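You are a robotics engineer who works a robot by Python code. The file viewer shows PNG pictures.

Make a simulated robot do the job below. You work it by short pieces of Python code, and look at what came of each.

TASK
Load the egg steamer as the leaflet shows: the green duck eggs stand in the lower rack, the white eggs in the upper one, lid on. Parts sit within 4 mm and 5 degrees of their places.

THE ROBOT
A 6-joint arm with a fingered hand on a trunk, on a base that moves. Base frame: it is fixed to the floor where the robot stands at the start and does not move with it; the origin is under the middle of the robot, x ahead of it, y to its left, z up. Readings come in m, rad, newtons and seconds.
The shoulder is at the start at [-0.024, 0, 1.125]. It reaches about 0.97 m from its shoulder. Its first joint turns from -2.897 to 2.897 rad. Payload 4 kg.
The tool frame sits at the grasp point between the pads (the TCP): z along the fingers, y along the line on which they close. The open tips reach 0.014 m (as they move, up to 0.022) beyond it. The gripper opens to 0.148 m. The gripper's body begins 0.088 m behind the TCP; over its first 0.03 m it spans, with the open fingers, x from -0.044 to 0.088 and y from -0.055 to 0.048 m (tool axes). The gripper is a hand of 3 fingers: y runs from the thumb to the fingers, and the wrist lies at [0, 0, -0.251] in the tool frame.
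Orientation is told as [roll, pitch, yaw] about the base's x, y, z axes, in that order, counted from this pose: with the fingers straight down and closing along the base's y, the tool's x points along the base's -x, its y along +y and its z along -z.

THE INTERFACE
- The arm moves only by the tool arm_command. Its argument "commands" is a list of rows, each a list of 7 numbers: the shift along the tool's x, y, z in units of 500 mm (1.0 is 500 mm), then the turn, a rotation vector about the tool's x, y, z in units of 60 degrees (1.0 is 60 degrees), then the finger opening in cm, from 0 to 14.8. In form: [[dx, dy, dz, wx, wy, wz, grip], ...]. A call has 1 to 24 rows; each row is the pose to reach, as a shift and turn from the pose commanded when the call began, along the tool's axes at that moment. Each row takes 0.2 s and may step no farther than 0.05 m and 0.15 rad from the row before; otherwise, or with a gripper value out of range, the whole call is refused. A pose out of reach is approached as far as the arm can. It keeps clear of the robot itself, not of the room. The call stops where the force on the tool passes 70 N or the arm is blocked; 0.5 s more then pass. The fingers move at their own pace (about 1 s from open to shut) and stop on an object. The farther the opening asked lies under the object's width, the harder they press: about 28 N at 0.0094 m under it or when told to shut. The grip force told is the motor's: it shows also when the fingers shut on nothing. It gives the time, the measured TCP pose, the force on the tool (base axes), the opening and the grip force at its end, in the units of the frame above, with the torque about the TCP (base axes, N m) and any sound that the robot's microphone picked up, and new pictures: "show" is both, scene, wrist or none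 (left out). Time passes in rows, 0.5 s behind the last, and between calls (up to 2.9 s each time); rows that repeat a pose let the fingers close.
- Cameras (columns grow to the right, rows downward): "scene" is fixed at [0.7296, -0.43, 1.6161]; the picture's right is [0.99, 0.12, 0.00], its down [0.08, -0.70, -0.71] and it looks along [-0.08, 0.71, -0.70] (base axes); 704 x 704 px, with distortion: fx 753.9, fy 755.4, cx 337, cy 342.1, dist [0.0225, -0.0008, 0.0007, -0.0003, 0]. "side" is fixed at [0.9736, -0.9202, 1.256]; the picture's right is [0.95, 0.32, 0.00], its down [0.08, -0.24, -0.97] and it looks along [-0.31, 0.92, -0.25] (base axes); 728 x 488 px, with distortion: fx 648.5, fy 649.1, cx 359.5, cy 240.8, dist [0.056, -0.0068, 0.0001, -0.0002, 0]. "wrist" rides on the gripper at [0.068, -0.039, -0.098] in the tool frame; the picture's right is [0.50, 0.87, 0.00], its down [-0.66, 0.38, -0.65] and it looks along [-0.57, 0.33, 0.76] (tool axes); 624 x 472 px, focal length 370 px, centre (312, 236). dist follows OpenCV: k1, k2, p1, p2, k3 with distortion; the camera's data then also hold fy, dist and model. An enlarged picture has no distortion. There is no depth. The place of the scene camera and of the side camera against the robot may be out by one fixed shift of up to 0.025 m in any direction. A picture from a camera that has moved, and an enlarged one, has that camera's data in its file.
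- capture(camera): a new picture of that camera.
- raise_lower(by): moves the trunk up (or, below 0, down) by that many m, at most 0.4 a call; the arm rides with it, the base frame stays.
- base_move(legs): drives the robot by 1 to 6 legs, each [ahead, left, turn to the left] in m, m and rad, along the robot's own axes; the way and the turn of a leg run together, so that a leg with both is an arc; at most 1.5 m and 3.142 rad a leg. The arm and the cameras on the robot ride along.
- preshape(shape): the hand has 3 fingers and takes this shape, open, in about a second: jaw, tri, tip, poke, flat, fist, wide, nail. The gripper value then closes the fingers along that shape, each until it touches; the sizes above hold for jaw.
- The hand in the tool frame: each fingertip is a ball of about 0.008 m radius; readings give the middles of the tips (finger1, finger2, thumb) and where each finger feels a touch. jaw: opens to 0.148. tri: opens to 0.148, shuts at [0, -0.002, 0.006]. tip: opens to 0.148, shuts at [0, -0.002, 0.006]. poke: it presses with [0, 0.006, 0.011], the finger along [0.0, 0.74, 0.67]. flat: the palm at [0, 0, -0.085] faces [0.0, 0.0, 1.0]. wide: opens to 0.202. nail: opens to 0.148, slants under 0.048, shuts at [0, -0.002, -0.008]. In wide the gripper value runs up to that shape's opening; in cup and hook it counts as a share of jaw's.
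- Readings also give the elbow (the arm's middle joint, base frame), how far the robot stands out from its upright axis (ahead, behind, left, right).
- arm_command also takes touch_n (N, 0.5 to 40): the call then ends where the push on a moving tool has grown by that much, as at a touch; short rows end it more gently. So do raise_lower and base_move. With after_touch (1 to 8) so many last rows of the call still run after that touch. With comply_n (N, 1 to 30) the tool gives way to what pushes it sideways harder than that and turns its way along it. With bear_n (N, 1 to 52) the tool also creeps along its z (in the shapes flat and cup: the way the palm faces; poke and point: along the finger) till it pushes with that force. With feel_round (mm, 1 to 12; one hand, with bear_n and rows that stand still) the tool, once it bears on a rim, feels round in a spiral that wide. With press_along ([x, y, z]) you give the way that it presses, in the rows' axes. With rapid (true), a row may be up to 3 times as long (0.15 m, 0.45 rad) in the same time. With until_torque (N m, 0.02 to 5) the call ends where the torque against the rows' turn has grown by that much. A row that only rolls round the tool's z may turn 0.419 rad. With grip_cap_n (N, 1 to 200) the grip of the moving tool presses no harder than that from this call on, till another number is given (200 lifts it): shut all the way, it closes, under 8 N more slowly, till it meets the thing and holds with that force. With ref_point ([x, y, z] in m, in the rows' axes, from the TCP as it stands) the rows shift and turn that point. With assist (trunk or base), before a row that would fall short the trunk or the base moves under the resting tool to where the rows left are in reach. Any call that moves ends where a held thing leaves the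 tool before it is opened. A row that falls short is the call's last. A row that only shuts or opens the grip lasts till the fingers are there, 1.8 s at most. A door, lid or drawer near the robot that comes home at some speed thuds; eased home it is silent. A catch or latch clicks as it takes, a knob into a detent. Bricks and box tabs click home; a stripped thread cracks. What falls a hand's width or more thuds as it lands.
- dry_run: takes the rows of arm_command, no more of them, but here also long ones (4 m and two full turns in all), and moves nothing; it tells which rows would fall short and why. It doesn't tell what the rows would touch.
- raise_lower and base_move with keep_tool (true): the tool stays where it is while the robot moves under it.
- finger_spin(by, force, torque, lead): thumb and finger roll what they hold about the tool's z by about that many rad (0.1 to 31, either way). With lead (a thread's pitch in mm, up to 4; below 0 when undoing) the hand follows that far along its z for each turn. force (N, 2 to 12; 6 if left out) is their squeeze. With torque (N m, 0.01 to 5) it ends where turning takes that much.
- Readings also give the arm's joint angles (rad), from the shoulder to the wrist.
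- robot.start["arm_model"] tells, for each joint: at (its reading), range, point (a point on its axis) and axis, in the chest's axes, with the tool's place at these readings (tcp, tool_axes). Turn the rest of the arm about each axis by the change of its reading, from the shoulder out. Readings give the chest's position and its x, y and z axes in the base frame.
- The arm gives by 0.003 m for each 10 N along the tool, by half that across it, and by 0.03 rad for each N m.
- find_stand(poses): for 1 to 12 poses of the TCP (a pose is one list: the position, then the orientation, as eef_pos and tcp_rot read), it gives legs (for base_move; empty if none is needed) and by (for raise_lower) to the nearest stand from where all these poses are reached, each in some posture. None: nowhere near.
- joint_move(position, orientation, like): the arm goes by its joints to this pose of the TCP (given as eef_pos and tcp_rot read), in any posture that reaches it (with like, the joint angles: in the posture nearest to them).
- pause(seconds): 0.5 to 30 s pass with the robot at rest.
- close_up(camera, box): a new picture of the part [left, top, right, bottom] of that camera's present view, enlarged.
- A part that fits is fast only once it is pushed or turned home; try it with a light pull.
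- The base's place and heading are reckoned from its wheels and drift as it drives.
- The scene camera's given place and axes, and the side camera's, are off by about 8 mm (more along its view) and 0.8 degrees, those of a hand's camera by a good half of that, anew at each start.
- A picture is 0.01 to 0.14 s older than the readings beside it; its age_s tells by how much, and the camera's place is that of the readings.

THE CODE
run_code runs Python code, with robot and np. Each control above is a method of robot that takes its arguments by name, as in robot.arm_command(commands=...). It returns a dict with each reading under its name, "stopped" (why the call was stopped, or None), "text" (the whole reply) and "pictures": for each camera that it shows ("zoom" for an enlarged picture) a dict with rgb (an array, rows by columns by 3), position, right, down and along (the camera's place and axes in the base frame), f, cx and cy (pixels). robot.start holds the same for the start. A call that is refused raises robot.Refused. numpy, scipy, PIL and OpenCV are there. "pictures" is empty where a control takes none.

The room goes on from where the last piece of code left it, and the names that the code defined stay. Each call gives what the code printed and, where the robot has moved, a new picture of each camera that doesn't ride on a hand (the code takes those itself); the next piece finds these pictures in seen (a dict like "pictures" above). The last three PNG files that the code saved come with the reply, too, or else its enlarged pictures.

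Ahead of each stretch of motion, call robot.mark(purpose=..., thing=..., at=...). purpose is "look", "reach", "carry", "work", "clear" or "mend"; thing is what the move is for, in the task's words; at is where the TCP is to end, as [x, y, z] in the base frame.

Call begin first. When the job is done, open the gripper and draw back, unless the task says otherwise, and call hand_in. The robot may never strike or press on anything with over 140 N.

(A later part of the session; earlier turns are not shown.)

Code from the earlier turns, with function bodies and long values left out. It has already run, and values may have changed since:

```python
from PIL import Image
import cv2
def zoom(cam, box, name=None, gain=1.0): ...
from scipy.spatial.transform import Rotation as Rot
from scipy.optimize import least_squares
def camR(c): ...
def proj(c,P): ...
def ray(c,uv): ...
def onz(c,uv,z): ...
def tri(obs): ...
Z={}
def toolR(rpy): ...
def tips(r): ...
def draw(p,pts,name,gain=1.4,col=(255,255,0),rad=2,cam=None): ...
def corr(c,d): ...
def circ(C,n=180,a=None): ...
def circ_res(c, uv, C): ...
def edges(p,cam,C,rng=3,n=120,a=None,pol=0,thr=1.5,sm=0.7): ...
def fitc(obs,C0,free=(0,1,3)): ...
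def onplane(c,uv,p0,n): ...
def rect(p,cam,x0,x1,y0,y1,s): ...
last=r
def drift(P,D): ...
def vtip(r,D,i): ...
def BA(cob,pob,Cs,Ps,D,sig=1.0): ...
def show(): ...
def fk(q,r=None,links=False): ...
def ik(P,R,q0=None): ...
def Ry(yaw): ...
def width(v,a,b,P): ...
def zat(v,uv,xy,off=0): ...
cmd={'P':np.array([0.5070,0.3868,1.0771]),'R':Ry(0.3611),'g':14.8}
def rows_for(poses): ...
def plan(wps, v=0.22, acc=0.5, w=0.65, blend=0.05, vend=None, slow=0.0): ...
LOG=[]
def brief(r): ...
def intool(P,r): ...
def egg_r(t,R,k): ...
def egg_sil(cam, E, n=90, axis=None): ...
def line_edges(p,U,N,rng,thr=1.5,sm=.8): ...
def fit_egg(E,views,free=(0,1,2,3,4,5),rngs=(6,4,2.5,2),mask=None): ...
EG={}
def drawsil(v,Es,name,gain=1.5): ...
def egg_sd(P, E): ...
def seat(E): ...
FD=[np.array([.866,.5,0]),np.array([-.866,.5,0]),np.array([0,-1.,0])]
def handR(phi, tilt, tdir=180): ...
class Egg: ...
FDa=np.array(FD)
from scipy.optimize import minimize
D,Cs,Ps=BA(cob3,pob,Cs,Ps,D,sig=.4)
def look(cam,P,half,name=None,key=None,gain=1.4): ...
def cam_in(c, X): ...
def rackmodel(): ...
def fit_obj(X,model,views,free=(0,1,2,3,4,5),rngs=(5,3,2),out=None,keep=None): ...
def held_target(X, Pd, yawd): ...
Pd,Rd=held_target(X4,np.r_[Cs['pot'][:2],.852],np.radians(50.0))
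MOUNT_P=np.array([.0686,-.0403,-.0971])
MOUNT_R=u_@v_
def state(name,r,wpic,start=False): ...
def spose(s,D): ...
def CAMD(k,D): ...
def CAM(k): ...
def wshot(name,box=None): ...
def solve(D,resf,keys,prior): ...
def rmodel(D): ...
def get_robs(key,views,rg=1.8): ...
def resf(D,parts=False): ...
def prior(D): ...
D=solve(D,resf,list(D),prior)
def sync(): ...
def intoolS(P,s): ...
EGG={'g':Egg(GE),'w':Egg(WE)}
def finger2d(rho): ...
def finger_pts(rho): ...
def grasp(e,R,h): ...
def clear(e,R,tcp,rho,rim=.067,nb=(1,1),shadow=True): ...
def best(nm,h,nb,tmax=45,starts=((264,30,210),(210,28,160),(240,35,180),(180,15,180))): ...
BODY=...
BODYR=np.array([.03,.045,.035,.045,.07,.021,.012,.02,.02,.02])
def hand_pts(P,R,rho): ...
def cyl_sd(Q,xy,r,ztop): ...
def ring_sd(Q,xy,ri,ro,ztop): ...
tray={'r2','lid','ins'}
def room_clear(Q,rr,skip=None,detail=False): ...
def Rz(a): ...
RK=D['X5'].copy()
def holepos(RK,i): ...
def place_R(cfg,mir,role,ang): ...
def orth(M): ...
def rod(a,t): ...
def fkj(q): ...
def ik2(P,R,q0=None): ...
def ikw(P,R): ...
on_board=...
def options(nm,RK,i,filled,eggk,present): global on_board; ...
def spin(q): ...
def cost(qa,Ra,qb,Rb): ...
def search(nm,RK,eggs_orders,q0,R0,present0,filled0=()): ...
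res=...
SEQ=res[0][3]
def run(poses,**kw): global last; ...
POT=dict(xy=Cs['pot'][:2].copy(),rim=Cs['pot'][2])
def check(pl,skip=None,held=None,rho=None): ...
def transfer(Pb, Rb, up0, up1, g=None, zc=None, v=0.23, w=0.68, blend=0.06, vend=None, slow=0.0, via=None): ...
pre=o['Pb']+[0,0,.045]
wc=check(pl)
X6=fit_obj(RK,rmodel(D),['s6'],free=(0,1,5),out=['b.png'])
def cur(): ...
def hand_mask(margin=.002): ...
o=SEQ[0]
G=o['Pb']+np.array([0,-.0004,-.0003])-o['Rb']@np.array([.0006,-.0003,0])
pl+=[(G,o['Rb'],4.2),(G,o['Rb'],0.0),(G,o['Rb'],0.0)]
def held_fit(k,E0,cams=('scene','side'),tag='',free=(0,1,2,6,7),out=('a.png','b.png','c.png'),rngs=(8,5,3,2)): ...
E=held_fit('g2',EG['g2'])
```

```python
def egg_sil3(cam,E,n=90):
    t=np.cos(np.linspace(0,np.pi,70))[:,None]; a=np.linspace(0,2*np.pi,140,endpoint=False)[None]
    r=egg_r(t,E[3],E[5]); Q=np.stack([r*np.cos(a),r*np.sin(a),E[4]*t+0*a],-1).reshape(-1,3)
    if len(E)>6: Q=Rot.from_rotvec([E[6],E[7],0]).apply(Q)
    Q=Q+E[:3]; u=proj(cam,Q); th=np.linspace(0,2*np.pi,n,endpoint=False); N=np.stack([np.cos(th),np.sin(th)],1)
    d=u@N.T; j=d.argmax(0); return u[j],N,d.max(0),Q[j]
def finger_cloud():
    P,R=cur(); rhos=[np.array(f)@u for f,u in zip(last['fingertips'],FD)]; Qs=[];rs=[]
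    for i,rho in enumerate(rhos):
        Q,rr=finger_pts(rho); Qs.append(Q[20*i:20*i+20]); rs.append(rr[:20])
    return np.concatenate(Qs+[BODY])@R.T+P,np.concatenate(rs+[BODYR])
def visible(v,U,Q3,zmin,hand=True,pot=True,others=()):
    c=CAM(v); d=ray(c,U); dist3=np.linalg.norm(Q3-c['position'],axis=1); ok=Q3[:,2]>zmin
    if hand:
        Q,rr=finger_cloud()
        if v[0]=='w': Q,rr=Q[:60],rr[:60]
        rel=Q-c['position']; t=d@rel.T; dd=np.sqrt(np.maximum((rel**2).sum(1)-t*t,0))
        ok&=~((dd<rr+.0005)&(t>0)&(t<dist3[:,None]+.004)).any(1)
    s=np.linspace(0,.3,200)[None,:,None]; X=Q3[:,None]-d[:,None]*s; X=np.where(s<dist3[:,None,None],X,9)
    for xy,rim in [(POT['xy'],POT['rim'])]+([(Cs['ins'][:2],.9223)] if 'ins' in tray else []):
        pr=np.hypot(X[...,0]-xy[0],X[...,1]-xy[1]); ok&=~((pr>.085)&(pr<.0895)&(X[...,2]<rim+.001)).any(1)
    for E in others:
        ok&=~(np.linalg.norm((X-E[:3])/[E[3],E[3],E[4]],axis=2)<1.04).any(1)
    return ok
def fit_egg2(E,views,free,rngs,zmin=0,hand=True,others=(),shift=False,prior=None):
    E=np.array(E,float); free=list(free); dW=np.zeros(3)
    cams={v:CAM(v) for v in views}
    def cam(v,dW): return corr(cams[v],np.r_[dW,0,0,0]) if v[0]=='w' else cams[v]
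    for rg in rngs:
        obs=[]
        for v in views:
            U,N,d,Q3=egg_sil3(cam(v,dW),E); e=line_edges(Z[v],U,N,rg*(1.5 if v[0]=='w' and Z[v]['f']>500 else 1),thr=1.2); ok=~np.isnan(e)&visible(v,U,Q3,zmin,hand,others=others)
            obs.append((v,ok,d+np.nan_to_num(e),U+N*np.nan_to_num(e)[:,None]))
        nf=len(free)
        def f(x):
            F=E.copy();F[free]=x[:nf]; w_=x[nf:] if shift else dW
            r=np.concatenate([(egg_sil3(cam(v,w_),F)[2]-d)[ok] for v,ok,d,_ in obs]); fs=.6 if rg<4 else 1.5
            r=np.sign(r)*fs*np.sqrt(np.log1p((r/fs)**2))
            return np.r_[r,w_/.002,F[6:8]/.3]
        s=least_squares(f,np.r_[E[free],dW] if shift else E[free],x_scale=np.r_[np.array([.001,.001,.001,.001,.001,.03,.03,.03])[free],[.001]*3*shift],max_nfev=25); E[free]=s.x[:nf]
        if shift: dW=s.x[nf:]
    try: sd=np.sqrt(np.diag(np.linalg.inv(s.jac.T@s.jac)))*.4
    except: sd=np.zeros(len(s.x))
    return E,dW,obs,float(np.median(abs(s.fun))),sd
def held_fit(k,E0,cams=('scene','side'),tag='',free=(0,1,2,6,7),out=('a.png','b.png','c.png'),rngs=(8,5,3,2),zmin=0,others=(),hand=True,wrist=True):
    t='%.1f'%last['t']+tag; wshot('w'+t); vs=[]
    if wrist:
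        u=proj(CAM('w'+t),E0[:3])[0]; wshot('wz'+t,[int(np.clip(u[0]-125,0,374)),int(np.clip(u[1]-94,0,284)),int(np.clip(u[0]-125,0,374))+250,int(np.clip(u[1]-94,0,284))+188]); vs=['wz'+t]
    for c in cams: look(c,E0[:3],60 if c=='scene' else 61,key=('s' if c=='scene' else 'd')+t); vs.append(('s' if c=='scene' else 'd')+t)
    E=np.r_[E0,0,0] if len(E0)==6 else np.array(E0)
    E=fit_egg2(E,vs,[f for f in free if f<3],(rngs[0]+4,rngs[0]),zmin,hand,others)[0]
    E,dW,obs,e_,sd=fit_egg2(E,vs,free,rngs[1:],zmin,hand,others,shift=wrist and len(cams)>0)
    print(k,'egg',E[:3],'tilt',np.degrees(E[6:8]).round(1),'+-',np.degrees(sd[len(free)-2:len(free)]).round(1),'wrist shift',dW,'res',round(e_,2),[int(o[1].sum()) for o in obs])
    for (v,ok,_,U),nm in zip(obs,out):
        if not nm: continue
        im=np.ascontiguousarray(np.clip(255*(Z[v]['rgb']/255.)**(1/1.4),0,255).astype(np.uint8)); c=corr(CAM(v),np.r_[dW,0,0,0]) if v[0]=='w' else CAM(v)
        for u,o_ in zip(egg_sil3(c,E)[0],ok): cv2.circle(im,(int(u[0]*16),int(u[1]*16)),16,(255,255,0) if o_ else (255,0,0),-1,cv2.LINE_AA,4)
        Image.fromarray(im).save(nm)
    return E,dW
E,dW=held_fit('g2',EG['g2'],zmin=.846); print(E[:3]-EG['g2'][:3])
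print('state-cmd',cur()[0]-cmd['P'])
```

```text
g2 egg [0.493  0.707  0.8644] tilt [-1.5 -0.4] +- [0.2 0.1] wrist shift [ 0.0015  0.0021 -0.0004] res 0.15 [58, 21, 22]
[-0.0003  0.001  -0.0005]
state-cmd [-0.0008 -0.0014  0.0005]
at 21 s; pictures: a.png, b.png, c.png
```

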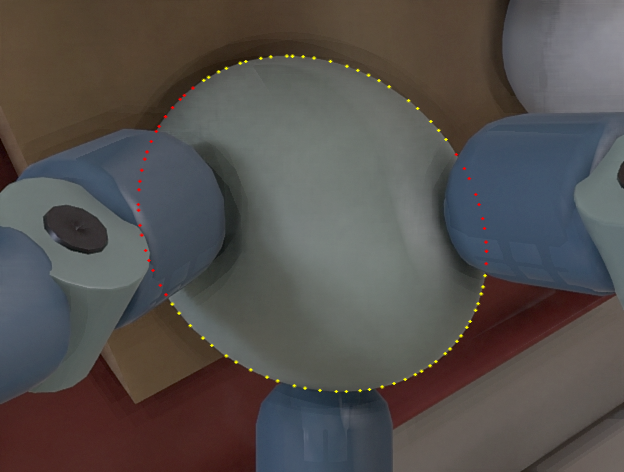

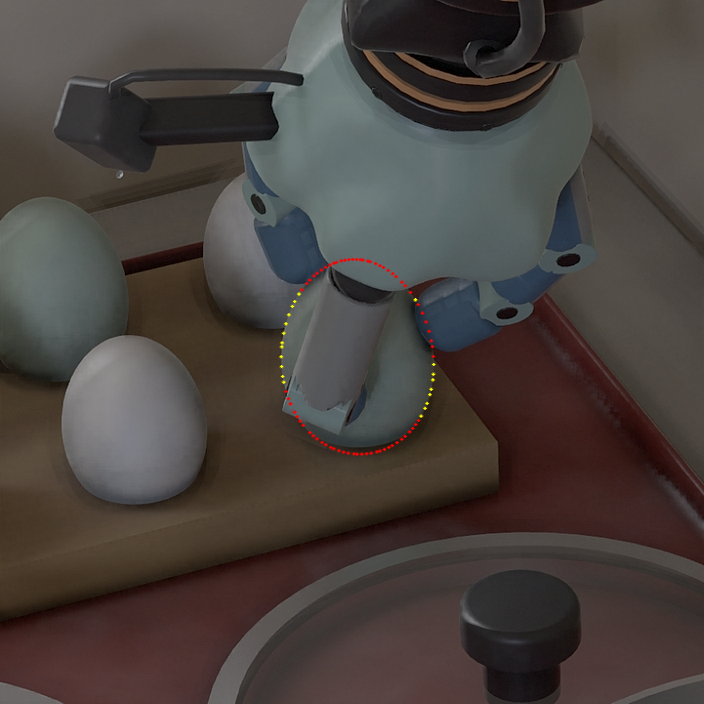

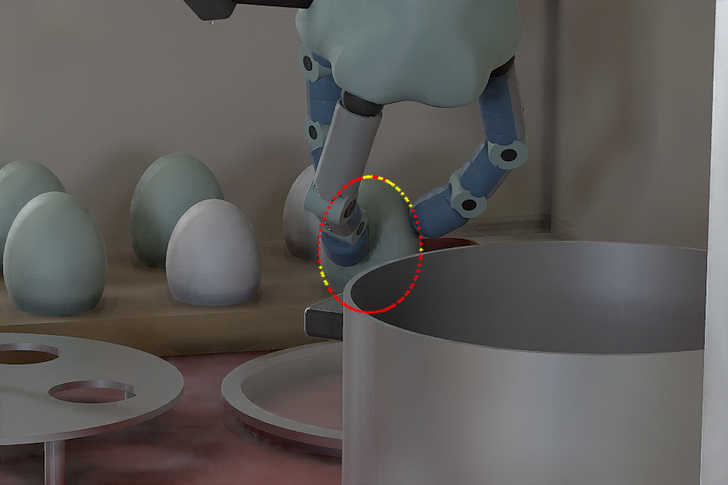

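```python
def egg_in_tool(E,dW=np.zeros(3)):
    P,R=cur(); return R.T@(E[:3]-P-dW),R.T@Rot.from_rotvec([E[6],E[7],0]).apply([0,0,1])
def egg_from_tool(pe,ae,shape,P=None,R=None):
    if P is None: P,R=cur()
    a=R@ae; rv=np.cross([0,0,1],a); rv*=np.arcsin(min(1,np.linalg.norm(rv)))/max(np.linalg.norm(rv),1e-9); return np.r_[P+R@pe,shape,rv[:2]]
pe,ae=egg_in_tool(E,dW); print(pe,ae)
robot.mark(purpose='carry',thing='green duck egg',at=o['P'].tolist())
r=run([(P,R,0.) for P,R,_ in plan([(cmd['P']+[0,0,.03],None,None)],v=.06,acc=.2)])
wshot('tmp_'.replace('tmp_','wtmp'))
E2,dW2=held_fit('g2',egg_from_tool(pe,ae,EG['g2'][3:6])); pe2,ae2=egg_in_tool(E2,dW2); print(pe2,ae2)
```

```text
[-0.0007 -0.0016  0.0213] [ 0.3416  0.4132 -0.8441]
t 22.6 stop stopped in row 4: the held thing left the tool; the commanded pose is now the measured one pos [0.4965, 0.6976, 0.9013] rot [0.426, 0.338, -0.078] F [-0.4, 0.5, -0.4] T [0.04, 0.04, 0.02] open 0.0268 gf 5.1
   fingertips: [[0.0137, 0.0084, 0.0027], [-0.0124, 0.0084, 0.0029], [0.0003, -0.0172, 0.0037]] | joint angles: [-0.4, 0.778, 0.0, 1.435, 0.682, 0.813, -1.143] | joints allow a turn about the tool's z of: [4.014, -1.745] | stopped in row 4: the held thing left the tool; the commanded pose is now the measured one
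   err [0. 0. 0.] [0. 0. 0.]
g2 egg [0.4919 0.7091 0.8779] tilt [-0.6 -2.7] +- [1.2 0.6] wrist shift [ 0.0009 -0.0009 -0.    ] res 0.32 [10, 12, 15]
[-0.0012  0.0008  0.0272] [ 0.3757  0.39   -0.8407]
at 23 s; pictures: scene, side, a.png, b.png, c.png
```

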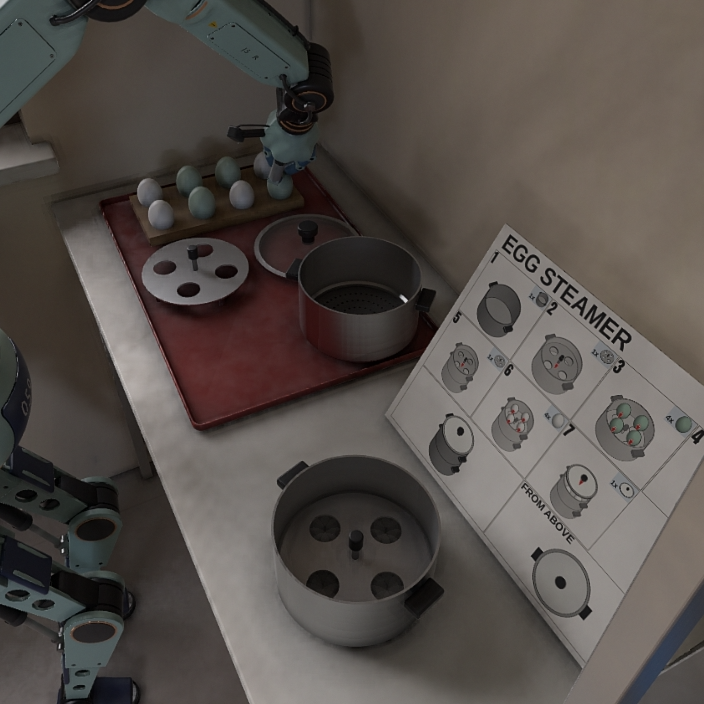

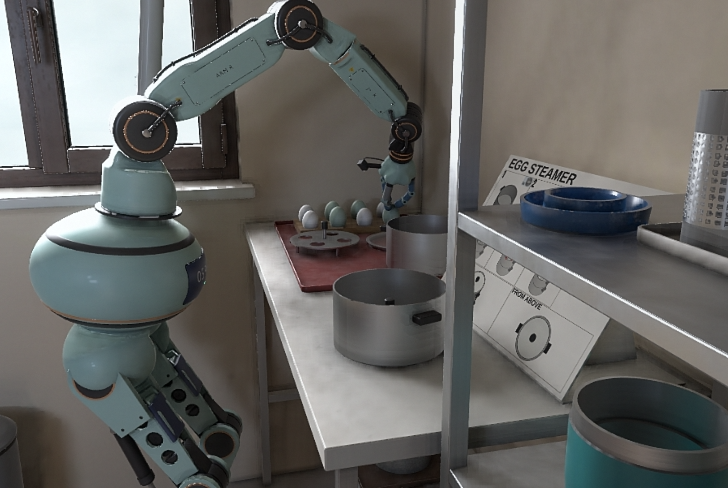

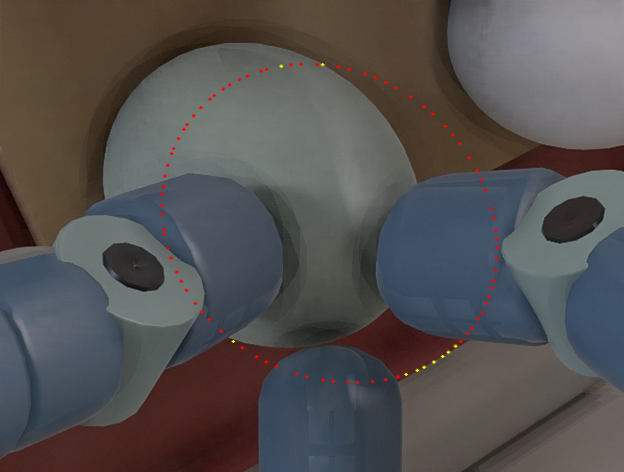

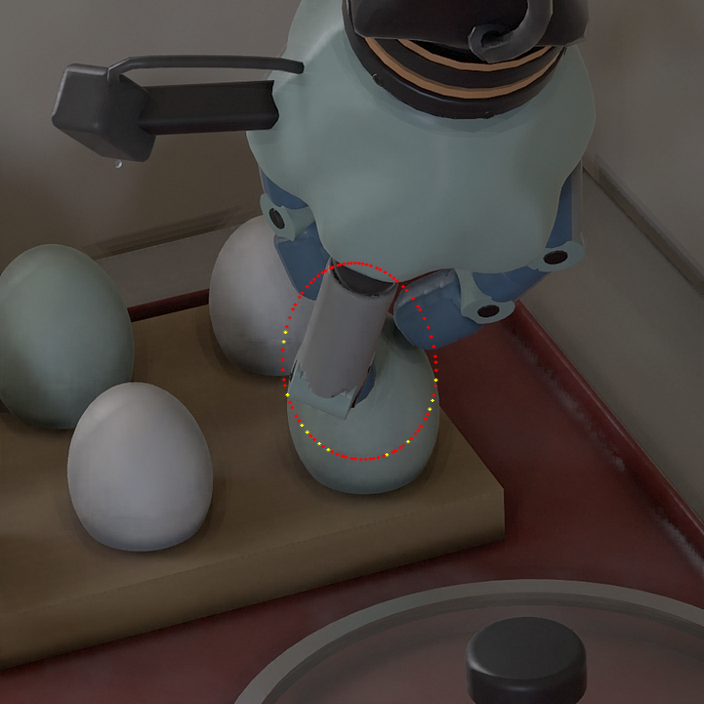

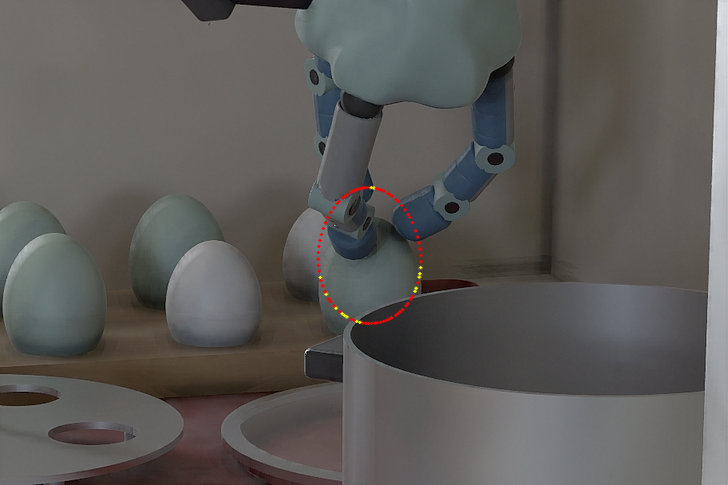

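```python
E3,dW3=held_fit('g2',EG['g2'],zmin=.846,tag='b'); print(E3[:3]-EG['g2'][:3])
tch=np.array(LOG[-2][1]['touch']); Rq=Rot.align_vectors([ae],[[0,0,1]])[0].as_matrix()
loc=(tch-pe)@Rq; n=EGG['g'].nrm(loc)@Rq.T
print('touch off surface',EGG['g'].sd(loc),'normals',n,np.degrees(np.arcsin(-n[:,2])))
print(SEQ[0]['Rb'].T@(-Rz(SEQ[0]['lb']-SEQ[0]['ld'])@SEQ[0]['tcp']))
```

```text
g2 egg [0.493  0.7067 0.8651] tilt [-4.2 -1.4] +- [0.2 0.2] wrist shift [ 0.001   0.0013 -0.0002] res 0.11 [51, 31, 29]
[-0.0002  0.0007  0.0001]
touch off surface [-0.0021 -0.     -0.0015] normals [[ 0.8784  0.3866 -0.2811]
 [-0.7598  0.4765 -0.4424]
 [ 0.0282 -0.823  -0.5674]] [16.3269 26.2555 34.568 ]
[-0.0022 -0.0015  0.0205]
at 23 s; pictures: a.png, b.png, c.png
```

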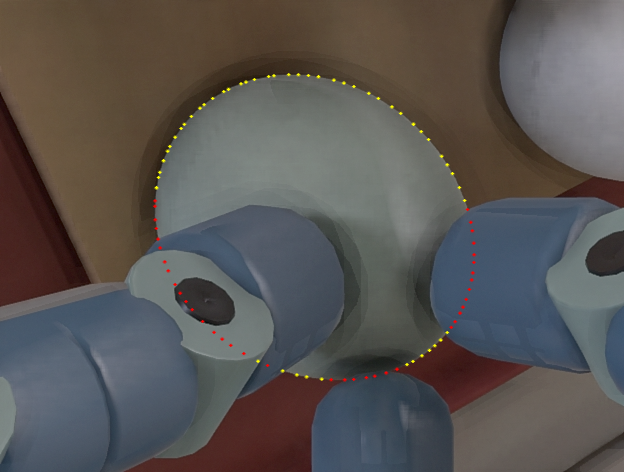

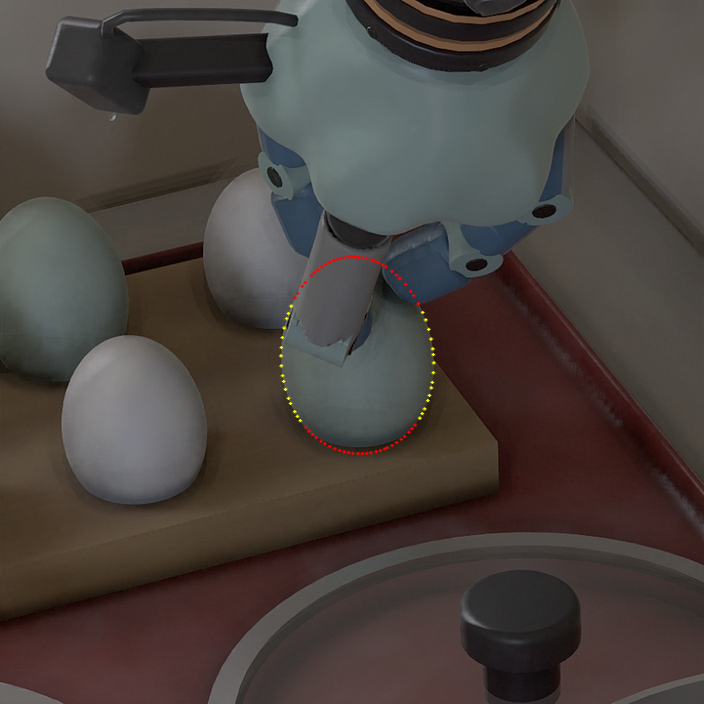

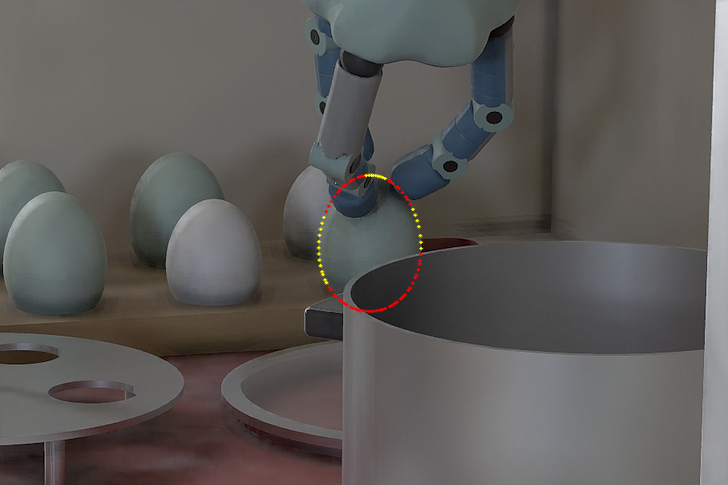

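```python
WT=dict(position=MOUNT_P+D['w'][:3],f=370.,cx=312.,cy=236.); WT['right'],WT['down'],WT['along']=MOUNT_R@Rot.from_rotvec(D['w'][3:]).as_matrix().T
def capt(uv,i,lat):
    u=FD[i]; n=np.cross([0,0,1],u)*(-1 if i==0 else 1); q=onplane(WT,uv,n*lat,n)[0]; return np.array([q@u,q[2]])
for nm,rho1,rhot,f2,f3,t2,t3 in (('w6',.0315,.0317,(587,228),(467,162),(45,228),(193,185)),('21.4',.0265,.0238,(562,232),(447,168),(79,231),(216,193)),('w4',.017,.0102,(527,237),(418,181),(128,241),(257,212)),('w1',.0823,.0824,None,(622,110),None,(6,110))):
    print(nm,'f1',rho1,None if f2 is None else capt(f2,0,.0095),capt(f3,0,.0087),'thumb',rhot,None if t2 is None else capt(t2,2,.0095),capt(t3,2,.0087))
for k in ('s21.4','d21.4'): pass
P,R=spose('t21.4',D); P=P+dW
for nm,a,b in (('f2 j2',(508,155),(567,260)),('f2 j3',(468,204),(505,313)),('f1 j3',(313,132),(258,203))):
    p,e_=tri([(CAM('d21.4'),a),(CAM('s21.4'),b)]); q=R.T@(p-P); i=1 if nm[1]=='2' else 0; print(nm,(q@FD[i]).round(4),q[2].round(4),np.cross(FD[i],q)[2].round(4),e_)
Image.fromarray(np.clip(255*(Z['w21.4']['rgb']/255.)**(1/1.4),0,255).astype(np.uint8)).resize((1248,944),Image.LANCZOS).save('a.png')
```

```text
w6 f1 0.0315 [ 0.0582 -0.045 ] [ 0.0481 -0.0126] thumb 0.0317 [ 0.0588 -0.0447] [ 0.0398 -0.0159]
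21.4 f1 0.0265 [ 0.0548 -0.044 ] [ 0.0434 -0.0115] thumb 0.0238 [ 0.0542 -0.0428] [ 0.034  -0.0152]
w4 f1 0.017 [ 0.0497 -0.0424] [ 0.0358 -0.0114] thumb 0.0102 [ 0.0464 -0.0411] [ 0.0227 -0.0157]
w1 f1 0.0823 None [ 0.0784 -0.0182] thumb 0.0824 None [ 0.0793 -0.0177]
f2 j2 0.0511 -0.0445 0.0092 [7.801987603840352e-05, 7.801987603813018e-05]
f2 j3 0.0384 -0.0136 0.0088 [0.00013280356262950385, 0.00013280356262942734]
f1 j3 0.0429 -0.0126 -0.0091 [7.561971119668892e-05, 7.561971119651849e-05]
at 23 s; pictures: a.png
```

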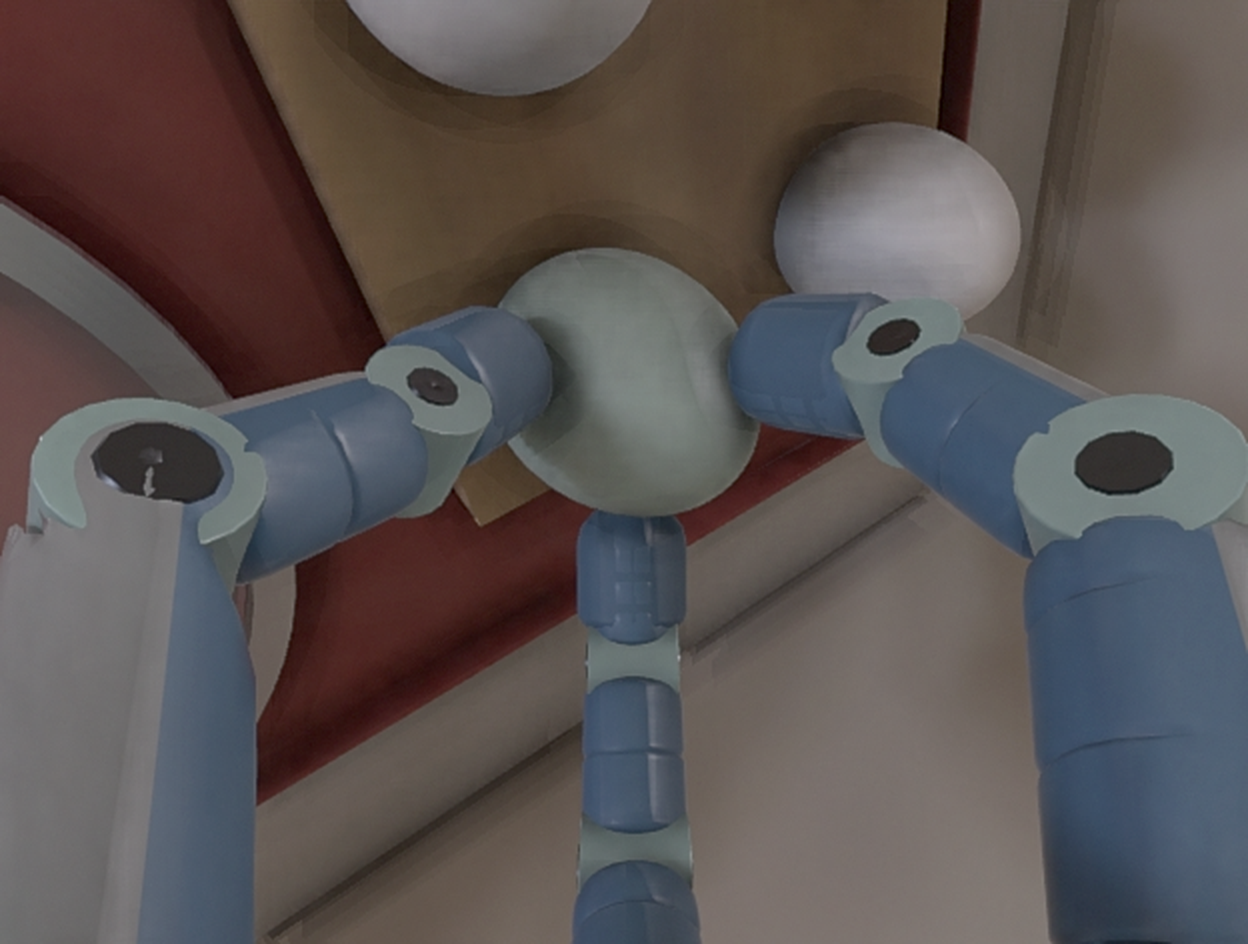

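```python
FT={0:([.008,.0175,.0265,.0315,.0823],[.042,.0497,.0548,.058,.0662],[-.0412,-.042,-.044,-.0445,-.049],[.026,.0357,.0432,.048,.078],[-.0115,-.0112,-.012,-.0122,-.0175]),
    2:([.0102,.0238,.0317,.0823],[.0464,.0542,.0588,.0662],[-.0411,-.0428,-.0447,-.049],[.0227,.034,.0398,.079],[-.0157,-.0152,-.0159,-.0175])}; FT[1]=FT[0]
TZ=np.array([.0057,.0048,.0062])
def finger_pts(rho):
    rho=np.broadcast_to(rho,3); out=[]; s=np.linspace(0,1,8)[:,None]; b=np.array([.035,-.095])
    for i in range(3):
        xs,*T=FT[i]; v=[np.interp(rho[i],xs,t) for t in T]; j2=np.array(v[:2]);j3=np.array(v[2:]); tp=np.array([rho[i],TZ[i]])
        a=(tp-j3)/np.linalg.norm(tp-j3); o_=np.array([a[1],-a[0]]); dc=tp-.0034*a+.0022*o_
        Q=np.concatenate([dc-a*.007*s[::2]/s[6],j3+(j2-j3)*s,j2+(b-j2)*s]); out.append(Q[:,:1]*FD[i]+Q[:,1:]*np.array([0,0,1]))
    return np.concatenate(out),np.tile(np.r_[[.0102]*4,np.linspace(.008,.009,8),[.0098]*8],3)
DR=np.array([.0012,-.001,-.0002])
def grasp(e,R,h):
    x=np.array([0,0,.029])
    for it in range(6):
        T=(np.r_[x[:2],-h-.0056]+FDa*(x[2]+DR)[:,None]+TZ[:,None]*[0,0,1])@R.T; f=e.sd(T)-.0069; n=e.nrm(T)@R
        x=x-np.linalg.solve(np.c_[n[:,:2],(n*FDa).sum(1)],f)
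    return R@np.r_[x[:2],-h-.0056],x[2]+DR,np.degrees(np.arcsin(-n[:,2]))
print('check first try',grasp(EGG['g'],SEQ[0]['Rb'],.0213-.0056)[1:])
def best2(nm,amax,nb,tmax=40,roles=(0,1,2),wts=(0,0,0,0),ret=False,starts=((212,28,155),(225,33,175),(205,22,170))):
    e=EGG[nm]; outs=[]
    def ev(x):
        R=handR(*x[:3]); tcp,rho,el=grasp(e,R,x[3]/1e3); return np.array(clear(e,R,tcp,rho+.0012,nb=nb))*1e3,el,rho
    def f(x):
        c,el,_=ev(x); return -(c+wts).min()+max(0,x[1]-tmax)+2*max(0,np.abs(el).max()-amax)
    for role in roles:
        out=[]
        for s0 in starts:
            s0=np.r_[s0,amax*.35]+[120*role,0,0,0]
            s=minimize(f,s0,method='Nelder-Mead',options=dict(initial_simplex=s0+np.r_[[[0,0,0,0]],np.diag([8,5,12,-2])],xatol=.3,fatol=.03)); out.append((s.fun,s.x))
        x=min(out,key=lambda o:o[0])[1]; c,el,rho=ev(x); outs.append(x)
        print(nm,'amax',amax,nb,'role',role,x.round(1),c.round(1),el.round(0),rho.mean().round(4))
    return outs
for nm in 'gw':
    for nb in ((1,1),(1,0)):
        for amax in (12,18,24): best2(nm,amax,nb,roles=(0,1,2) if amax==18 else (0,))
```

```text
check first try (array([0.0283, 0.0261, 0.0269]), array([13.6825, 27.1584, 30.575 ]))
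g amax 12 (1, 1) role 0 [206.   32.8 161.8   2.9] [1.2 1.1 1.1 1.3] [ 8. -4. 12.] 0.0306
g amax 18 (1, 1) role 0 [204.4  29.4 172.3   6.6] [1.6 1.6 1.6 3.7] [11.  3. 18.] 0.0299
g amax 18 (1, 1) role 1 [325.4  25.4 156.5   6.3] [1.6 1.5 1.5 7.1] [16. 14. -0.] 0.0297
g amax 18 (1, 1) role 2 [445.4  31.6 155.3   5.9] [1.2 1.2 1.2 5.1] [-2. 18. 13.] 0.0301
g amax 24 (1, 1) role 0 [217.   32.6 148.9  11.6] [ 2.4  2.5  2.4 11. ] [24.  7. 20.] 0.0288
g amax 12 (1, 0) role 0 [212.5  39.8 156.6   3.9] [3.4 3.4 3.4 3.5] [12. -5. 12.] 0.0309
g amax 18 (1, 0) role 0 [211.8  37.6 164.4   6.9] [4.4 4.6 4.4 4.4] [15.  0. 18.] 0.0302
g amax 18 (1, 0) role 1 [332.2  37.3 158.5   7. ] [4.8 6.3 5.4 4.8] [18. 17. -2.] 0.0301
g amax 18 (1, 0) role 2 [451.4  37.5 156.8   6. ] [3.4 5.4 3.4 4.4] [-3. 18. 14.] 0.0304
g amax 24 (1, 0) role 0 [211.6  36.4 173.6  10.5] [5.8 5.7 5.8 5.8] [18.  7. 24.] 0.0292
w amax 12 (1, 1) role 0 [212.7  34.2 154.9   4. ] [2.1 2.6 2.4 2. ] [12. -2. 12.] 0.0289
w amax 18 (1, 1) role 0 [213.7  31.5 157.2   8.1] [3.  3.  3.  6.5] [18.  5. 18.] 0.028
w amax 18 (1, 1) role 1 [327.8  23.9 158.8   7.6] [2.7 2.7 2.7 5.5] [18. 17.  4.] 0.0277
w amax 18 (1, 1) role 2 [448.1  30.5 155.6   5.7] [2.  2.  2.  2.3] [ 0. 17. 13.] 0.0284
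w amax 24 (1, 1) role 0 [215.7  28.9 159.9  12.2] [ 4.   4.   4.1 11.3] [24. 12. 24.] 0.0265
w amax 12 (1, 0) role 0 [212.7  34.2 154.9   4. ] [2.1 2.6 7.6 2. ] [12. -2. 12.] 0.0289
w amax 18 (1, 0) role 0 [215.4  35.4 160.6   7.8] [4.6 4.6 4.6 4.6] [18.  4. 18.] 0.0282
w amax 18 (1, 0) role 1 [332.2  31.7 155.1   7.2] [4.1 4.6 9.9 4.1] [18. 18.  1.] 0.0281
w amax 18 (1, 0) role 2 [453.7  35.7 153.6   6.4] [3.4 4.7 4.4 3.3] [ 0. 18. 16.] 0.0285
w amax 24 (1, 0) role 0 [215.3  33.9 168.9  11. ] [6.  6.1 6.  6.1] [21. 10. 24.] 0.0272
at 23 s; pictures: none, as the robot has not moved
```

```python
CF={}
for nm in 'gw':
    for nb in ((1,1),(1,0)):
        CF[nm,nb]=best2(nm,15,nb,tmax=35,wts=(0,0,0,1.))
    CF[nm,(0,0)]=CF[nm,(1,0)]
def options(nm,RK,i,filled,eggk,present,top=.10):
    global on_board
    e=EGG[nm]; hp,ang=holepos(RK,i); out=[]
    for mir in (0,1):
        inner=(i-1)%4 if mir==0 else (i+1)%4; other=(i+1)%4 if mir==0 else (i-1)%4
        nb=(1,1) if inner in filled else ((1,0) if other in filled else (0,0))
        if nb==(1,1) and other not in filled: continue
        for role in range(3):
            x=CF[nm,nb][role]; cfg,h=x[:3],x[3]/1e3
            R,ld=place_R(cfg,mir,0,ang); tcp,rho,el=grasp(e,R,h); P=hp+[0,0,e.seat]+tcp; q,d=ikw(P,R)
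            if q is None or abs(q[6])>2.8 or q[5]<.33 or ikw(P+[0,0,top],R)[1]>.712: continue
            for lb in (212,302,32):
              for dl in (0,):
                Rb=Rz(lb-ld)@R; Pb=EG[eggk][:3]+Rz(lb-ld)@tcp; qb,db=ikw(Pb,Rb)
                if qb is None or abs(qb[6])>2.8 or qb[5]<.33 or db>.7: continue
                ob=on_board; on_board=set(present); c=room_clear(*hand_pts(Pb,Rb,rho+.003),eggk,True); on_board=ob
                c['board']+=.003; c=min(c.values())
                if c<.004: continue
                out.append(dict(egg=eggk,hole=i,mir=mir,role=role,cfg=cfg,h=h,nb=nb,R=R,P=P,q=q,Rb=Rb,Pb=Pb,qb=qb,ld=ld,lb=lb,rho=rho,tcp=tcp,cb=c,el=el))
    return out
RK=X6.copy(); RK[3:5]=0
def showseq(res,n=3):
    for c,_,_,seq in res[:n]:
        print(round(c,2))
        for o in seq: print('  ',o['egg'],'H',o['hole'],'mir',o['mir'],'role',o['role'],'lean',o['lb'],round(o['ld']),o['qb'].round(2),o['q'].round(2),round(o['cb'],3),o['el'].round(0))
res=search('g',RK,[('g2','g1','g3','g4'),('g2','g1','g4','g3'),('g2','g4','g1','g3')],np.array(last['joint angles']),cmd['R'],set(EG))
res=[x for x in res if x[3][0]['lb']==302 and x[3][0]['role']==0 and x[3][0]['mir']==1]
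showseq(res,5)
```

```text
g amax 15 (1, 1) role 0 [205.   31.1 167.5   4.6] [1.4 1.4 1.4 2.1] [10. -1. 15.] 0.0303
g amax 15 (1, 1) role 1 [323.9  26.7 158.7   3.9] [1.4 1.2 1.2 3.4] [13. 11. -3.] 0.0301
g amax 15 (1, 1) role 2 [444.   32.  156.4   3.1] [1.1 1.  1.  1.5] [-5. 14.  9.] 0.0305
g amax 15 (1, 0) role 0 [207.7  35.  165.3   4.8] [2.7 2.7 5.6 1.8] [11. -2. 15.] 0.0305
g amax 15 (1, 0) role 1 [328.5  34.9 158.    4.8] [3.4 4.2 5.4 2.5] [15. 13. -5.] 0.0304
g amax 15 (1, 0) role 2 [446.4  34.8 157.8   3.5] [2.1 3.  2.4 1.1] [-6. 15. 10.] 0.0306
w amax 15 (1, 1) role 0 [211.   32.2 160.    5.7] [2.7 2.6 2.7 2.5] [14.  1. 15.] 0.0285
w amax 15 (1, 1) role 1 [327.6  26.  155.3   5.3] [2.3 2.3 2.2 3. ] [15. 14.  0.] 0.0283
w amax 15 (1, 1) role 2 [448.1  32.1 153.2   4.2] [1.8 1.8 1.8 0.9] [-2. 15. 12.] 0.0288
w amax 15 (1, 0) role 0 [213.3  35.  158.9   5.8] [3.5 3.5 6.4 2.6] [14.  1. 15.] 0.0286
w amax 15 (1, 0) role 1 [333.1  33.3 152.7   4.8] [3.2 4.9 8.4 2.2] [14. 15. -2.] 0.0286
w amax 15 (1, 0) role 2 [451.6  35.  152.4   4.5] [2.4 3.7 6.3 1.4] [-3. 15. 13.] 0.0289
at 23 s; pictures: none, as the robot has not moved
```

```python
for nm in 'gw':
    for nb in ((1,1),(1,0)):
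        CF[nm,nb]=best2(nm,16,nb,tmax=34,wts=(0,0,0,-1.5))
    CF[nm,(0,0)]=CF[nm,(1,0)]
res0=search('g',RK,[('g2','g1','g3','g4'),('g2','g1','g4','g3'),('g2','g4','g1','g3')],np.array(last['joint angles']),cmd['R'],set(EG))
print(len(res0)); showseq(res0,5)
```

```text
g amax 16 (1, 1) role 0 [205.5  30.9 165.5   4.7] [1.3 1.3 1.3 2.8] [10. -1. 15.] 0.0303
g amax 16 (1, 1) role 1 [324.6  26.4 156.6   4.3] [1.2 1.3 1.3 4.5] [14. 12. -3.] 0.0301
g amax 16 (1, 1) role 2 [444.4  31.2 156.2   3.8] [1.1 1.1 1.  2.6] [-4. 15. 10.] 0.0304
g amax 16 (1, 0) role 0 [208.8  34.  162.7   5.9] [2.6 2.6 7.4 4.3] [13. -1. 16.] 0.0302
g amax 16 (1, 0) role 1 [330.5  34.  156.3   5.7] [3.1 4.9 8.1 4.7] [16. 15. -4.] 0.0302
g amax 16 (1, 0) role 2 [447.4  33.8 155.8   4.6] [1.8 2.9 4.3 3.4] [-4. 16. 12.] 0.0304
w amax 16 (1, 1) role 0 [212.9  32.3 157.1   6.8] [2.8 2.7 2.7 4.8] [16.  3. 16.] 0.0283
w amax 16 (1, 1) role 1 [328.6  26.  153.6   6.3] [2.4 2.4 2.5 4.5] [16. 16.  2.] 0.0281
w amax 16 (1, 1) role 2 [450.3  31.9 151.    5.3] [1.6 2.4 1.6 3.2] [-1. 16. 14.] 0.0286
w amax 16 (1, 0) role 0 [214.1  33.9 156.3   6.5] [3.1 3.1 6.6 4.6] [16.  2. 16.] 0.0284
w amax 16 (1, 0) role 1 [329.2  27.4 153.5   6.3] [ 2.7  2.7 14.5  4.2] [16. 16.  1.] 0.0281
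w amax 16 (1, 0) role 2 [450.8  32.5 150.7   5.3] [1.7 2.7 8.4 3.2] [-1. 16. 14.] 0.0286
90
11.6
   g2 H 0 mir 1 role 0 lean 302 248 [-0.38  0.84  0.    1.43  0.78  0.8  -1.16] [ 0.83  0.89  0.    1.36  0.83  1.04 -1.37] 0.006 [-2. 15. 17.]
   g1 H 1 mir 1 role 1 lean 32 344 [-0.61  0.96  0.    1.19  0.16  1.43  0.26] [ 0.63  1.14  0.    0.79  0.07  1.7  -0.13] 0.007 [14. 17. -3.]
   g3 H 2 mir 1 role 1 lean 32 74 [-0.7   1.06  0.    0.99  0.2   1.52  0.36] [ 0.49  0.81  0.    1.49 -0.66  0.95 -1.07] 0.008 [14. 17. -3.]
   g4 H 3 mir 0 role 0 lean 212 126 [-0.91  0.69  0.    1.83 -1.38  0.44  1.24] [ 0.55  0.71  0.    1.69 -0.93  0.37  0.91] 0.005 [10. -1. 15.]
12.45
   g2 H 0 mir 1 role 0 lean 302 248 [-0.38  0.84  0.    1.43  0.78  0.8  -1.16] [ 0.83  0.89  0.    1.36  0.83  1.04 -1.37] 0.006 [-2. 15. 17.]
   g1 H 1 mir 1 role 1 lean 32 344 [-0.61  0.96  0.    1.19  0.16  1.43  0.26] [ 0.63  1.14  0.    0.79  0.07  1.7  -0.13] 0.007 [14. 17. -3.]
   g3 H 2 mir 1 role 1 lean 32 74 [-0.7   1.06  0.    0.99  0.2   1.52  0.36] [ 0.49  0.81  0.    1.49 -0.66  0.95 -1.07] 0.008 [14. 17. -3.]
   g4 H 3 mir 0 role 1 lean 212 117 [-0.89  0.7   0.    1.77 -1.09  0.43 -1.29] [ 0.55  0.74  0.    1.57 -0.63  0.51 -1.48] 0.007 [14. 12. -3.]
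12.79
   g2 H 3 mir 0 role 0 lean 212 123 [-0.72  0.7   0.    1.8  -1.58  0.36  1.17] [ 0.53  0.71  0.    1.71 -1.1   0.41  1.03] 0.005 [13. -1. 16.]
   g1 H 0 mir 1 role 1 lean 302 254 [-0.44  0.6   0.    2.    1.14  0.58  0.68] [0.82 0.92 0.   1.28 0.77 1.12 0.83] 0.008 [14. 17. -3.]
   g4 H 1 mir 1 role 1 lean 302 344 [-0.54  0.75  0.    1.66  0.93  0.63  1.03] [ 0.63  1.14  0.    0.79  0.07  1.7  -0.13] 0.008 [14. 17. -3.]
   g3 H 2 mir 0 role 1 lean 32 27 [-0.73  0.96  0.    1.16  0.15  1.32  0.69] [ 0.61  0.98  0.    1.07 -0.23  1.34 -0.43] 0.007 [14. 12. -3.]
12.87
   g2 H 3 mir 0 role 0 lean 212 123 [-0.72  0.7   0.    1.8  -1.58  0.36  1.17] [ 0.53  0.71  0.    1.71 -1.1   0.41  1.03] 0.005 [13. -1. 16.]
   g1 H 2 mir 0 role 1 lean 32 27 [-0.61  0.96  0.    1.19  0.16  1.43  0.46] [ 0.58  1.08  0.    0.89 -0.3   1.53 -0.51] 0.005 [16. 15. -4.]
   g4 H 1 mir 0 role 2 lean 302 296 [-0.54  0.75  0.    1.65  0.92  0.63 -0.81] [ 0.8   1.01  0.    1.09  0.45  1.45 -1.46] 0.006 [-4. 16. 12.]
   g3 H 0 mir 1 role 0 lean 302 245 [-0.61  0.64  0.    1.9   1.03  0.49 -1.4 ] [ 0.81  0.86  0.    1.4   0.8   0.97 -1.41] 0.004 [-2. 12. 15.]
12.97
   g2 H 3 mir 0 role 0 lean 212 123 [-0.72  0.7   0.    1.8  -1.58  0.36  1.17] [ 0.53  0.71  0.    1.71 -1.1   0.41  1.03] 0.005 [13. -1. 16.]
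   g1 H 2 mir 0 role 1 lean 32 27 [-0.61  0.96  0.    1.19  0.16  1.43  0.46] [ 0.58  1.08  0.    0.89 -0.3   1.53 -0.51] 0.005 [16. 15. -4.]
   g3 H 1 mir 0 role 1 lean 32 297 [-0.71  1.06  0.    0.99  0.2   1.52  0.56] [0.8  1.01 0.   1.09 0.44 1.46 0.59] 0.007 [16. 15. -4.]
   g4 H 0 mir 1 role 1 lean 302 254 [-0.59  0.74  0.    1.62  0.66  0.6   1.21] [0.78 0.88 0.   1.31 0.66 1.03 0.83] 0.006 [11. 15. -3.]
at 23 s; pictures: none, as the robot has not moved
```

```python
SEQ=res0[0][3]; o=SEQ[0]
Rt=Rot.from_rotvec([E3[6],E3[7],0]).as_matrix()
Rg=Rt@o['Rb']; G=E3[:3]+Rt@(o['Pb']-EG['g2'][:3])
Pn,Rn=cur(); corrP=cmd['P']-(Pn+dW3); print(corrP,Rot.from_matrix(Rn@cmd['R'].T).as_rotvec())
G=G+np.array([-.0005,-.0007,-.0002]); print(G)
pl=[(cmd['P'],cmd['R'],5.5)]+[(P,R,5.5) for P,R,_ in plan([(G,Rg,None)],v=.06,acc=.25)]
pl[-1]=(G,Rg,4.9)
for P,R,g in pl:
    T=(FDa*(g/200+.008)+TZ[:,None]*[0,0,1])@R.T+P; Q,rr=hand_pts(P,R,g/200+.008)
    print(((EGG['g'].sd((T-E3[:3])@Rt)-.0069)*1e3).round(1),round(room_clear(Q,rr,'g2')*1e3,1))
robot.mark(purpose='mend',thing='green duck egg',at=G.tolist())
r=run(pl+[(G,Rg,4.9),(G,Rg,0.),(G,Rg,0.)],grip_cap_n=7.5)
E,dW=held_fit('g2',E3,zmin=.846); pe,ae=egg_in_tool(E,dW); print(E[:3]-E3[:3],pe,ae,'planned',o['R'].T@-o['tcp'],o['R'][2])
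def slopes(pe,ae,nm):
    if 'touch' not in last: print('no touch'); return
    tch=np.array([t for t in last['touch'] if t is not None and len(t)==3]); Rq=Rot.align_vectors([ae],[[0,0,1]])[0].as_matrix(); loc=(tch-pe)@Rq; n=EGG[nm].nrm(loc)@Rq.T
    print('touch off surface',EGG[nm].sd(loc),'slopes',np.degrees(np.arcsin(-n[:,2])).round(0))
slopes(pe,ae,'g')
```

```text
[-0.0015 -0.0012  0.0001] [ 0.0006 -0.0004 -0.0009]
[0.4955 0.7013 0.8749]
[19.4 13.9 12.1] 27.6
[14.1 10.3  9.4] 21.7
[7.  6.4 6.6] 10.9
[0.9 2.5 3.1] 5.2
t 25.8 stop None pos [0.4952, 0.7024, 0.8755] rot [0.369, 0.377, -0.175] F [-0.9, -0.8, 1.1] T [-0.04, 0.01, -0.02] open 0.0411 gf 8.0
   mean force: [-0.45, -0.33, 0.17] | fingertips: [[0.0255, 0.0148, 0.0065], [-0.024, 0.0133, 0.0065], [0.0005, -0.0279, 0.0057]] | touch: [[0.0204, 0.012, 0.0061], [-0.0199, 0.0116, 0.0068], [0.0, -0.0232, 0.0064]] | joint angles: [-0.41, 0.836, 0.0, 1.4, 0.665, 0.801, -1.033] | joints allow a turn about the tool's z of: [4.014, -1.92]
   err [-0.0003  0.0011  0.0006] [ 0.005  -0.003   0.0042]
g2 egg [0.493  0.7067 0.8648] tilt [-3.8 -0.9] +- [0.1 0.1] wrist shift [ 0.0014  0.0008 -0.0009] res 0.16 [71, 24, 26]
[ 0.      0.     -0.0002] [ 0.0002 -0.0005  0.0108] [ 0.3914  0.3893 -0.8339] planned [-0.0002  0.      0.0115] [ 0.4029  0.3878 -0.829 ]
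touch off surface [-0.0008  0.0008 -0.0004] slopes [-4. 12. 19.]
at 26 s; pictures: scene, side, a.png, b.png, c.png
```

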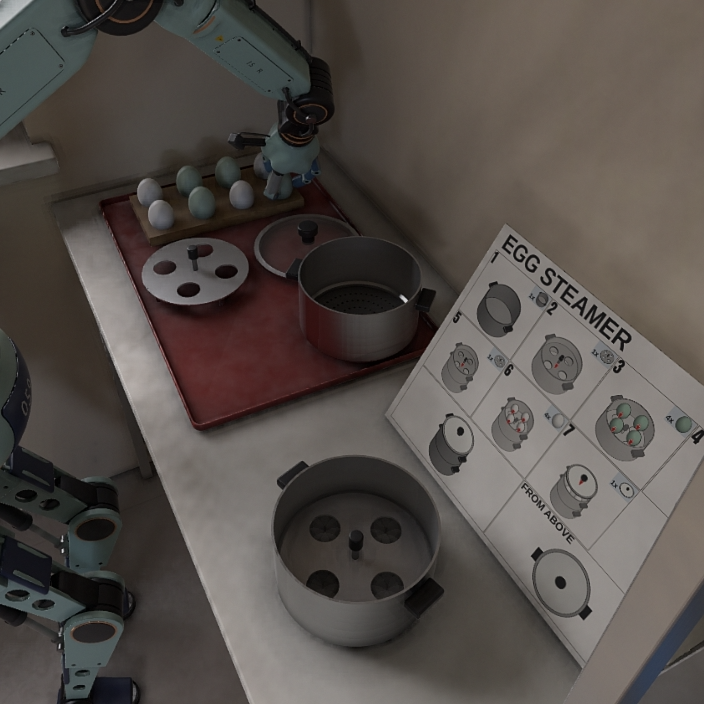

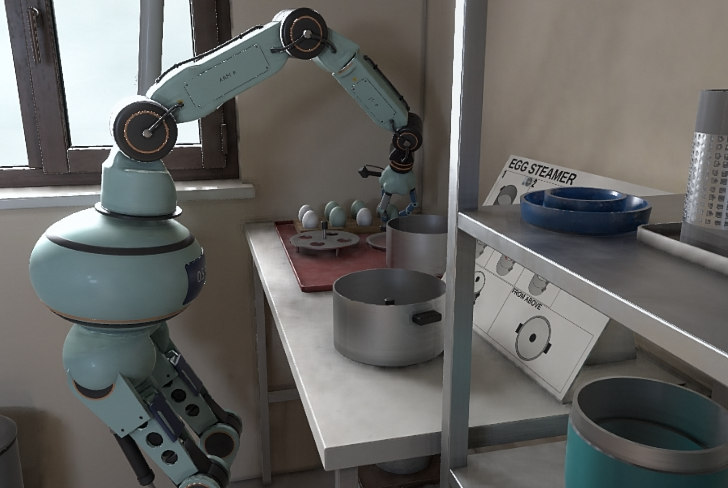

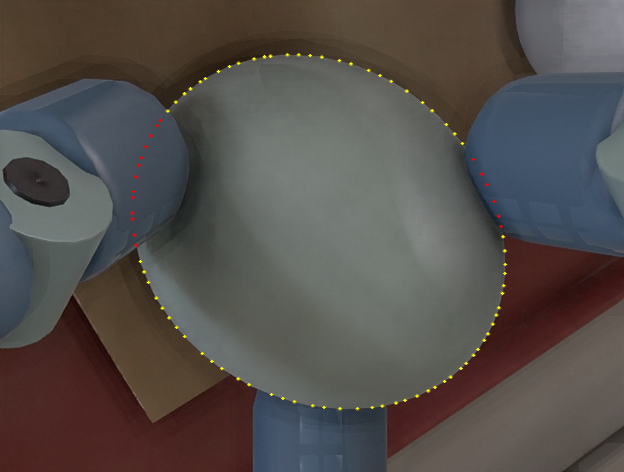

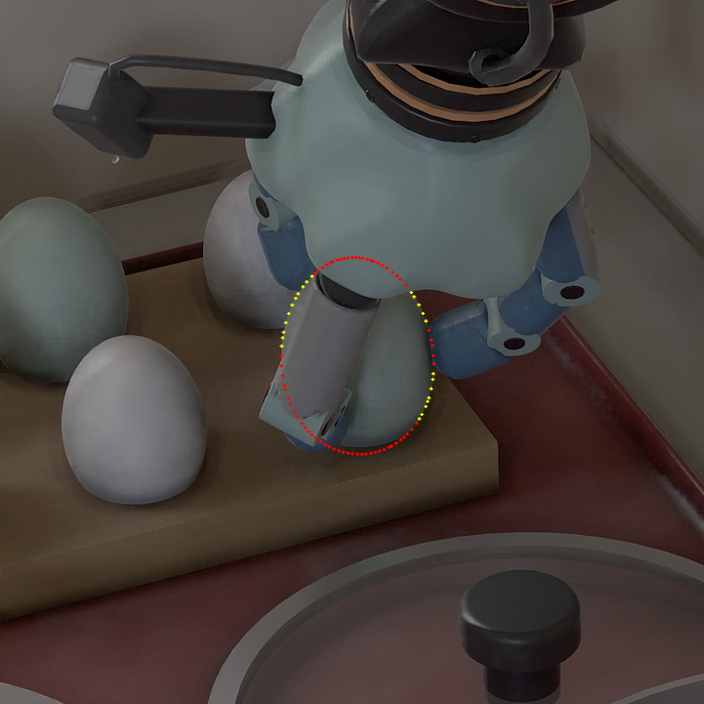

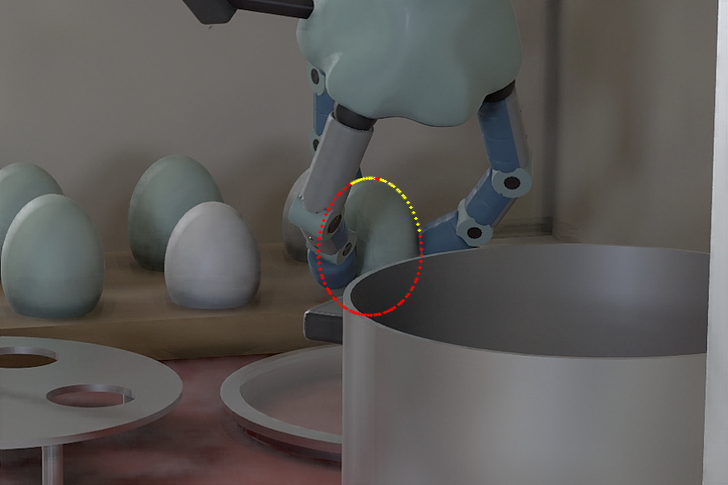

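```python
robot.mark(purpose='carry',thing='green duck egg',at=o['P'].tolist())
r=run([(P,R,0.) for P,R,_ in plan([(cmd['P']+[0,0,.015],None,None)],v=.05,acc=.2)])
wshot('wtmp')
E2,dW2=held_fit('g2',egg_from_tool(pe,ae,EG['g2'][3:6]),zmin=.846); pe2,ae2=egg_in_tool(E2,dW2); print(pe2,ae2); slopes(pe2,ae2,'g')
```

```text
t 26.7 stop None pos [0.4954, 0.701, 0.8892] rot [0.371, 0.376, -0.177] F [0.0, 0.4, 0.0] T [0.01, 0.0, 0.01] open 0.0407 gf 7.4
   fingertips: [[0.0255, 0.0148, 0.0065], [-0.024, 0.0133, 0.0065], [0.0005, -0.0279, 0.0057]] | touch: [[0.0202, 0.0119, 0.006], [-0.0202, 0.0105, 0.0062], [-0.0016, -0.0233, 0.0074]] | joint angles: [-0.41, 0.81, 0.0, 1.403, 0.653, 0.817, -1.014] | joints allow a turn about the tool's z of: [4.014, -1.92]
   err [-0.0001 -0.0003 -0.0007] [ 0.0066 -0.0043  0.0014]
g2 egg [0.4934 0.7068 0.8788] tilt [-3.4 -1.1] +- [0.1 0.1] wrist shift [ 0.001   0.0011 -0.0006] res 0.17 [72, 43, 41]
[ 0.0001 -0.0004  0.0109] [ 0.3931  0.3839 -0.8355]
touch off surface [-0.0011  0.0006 -0.0005] slopes [-4. 14. 18.]
at 27 s; pictures: scene, side, a.png, b.png, c.png
```

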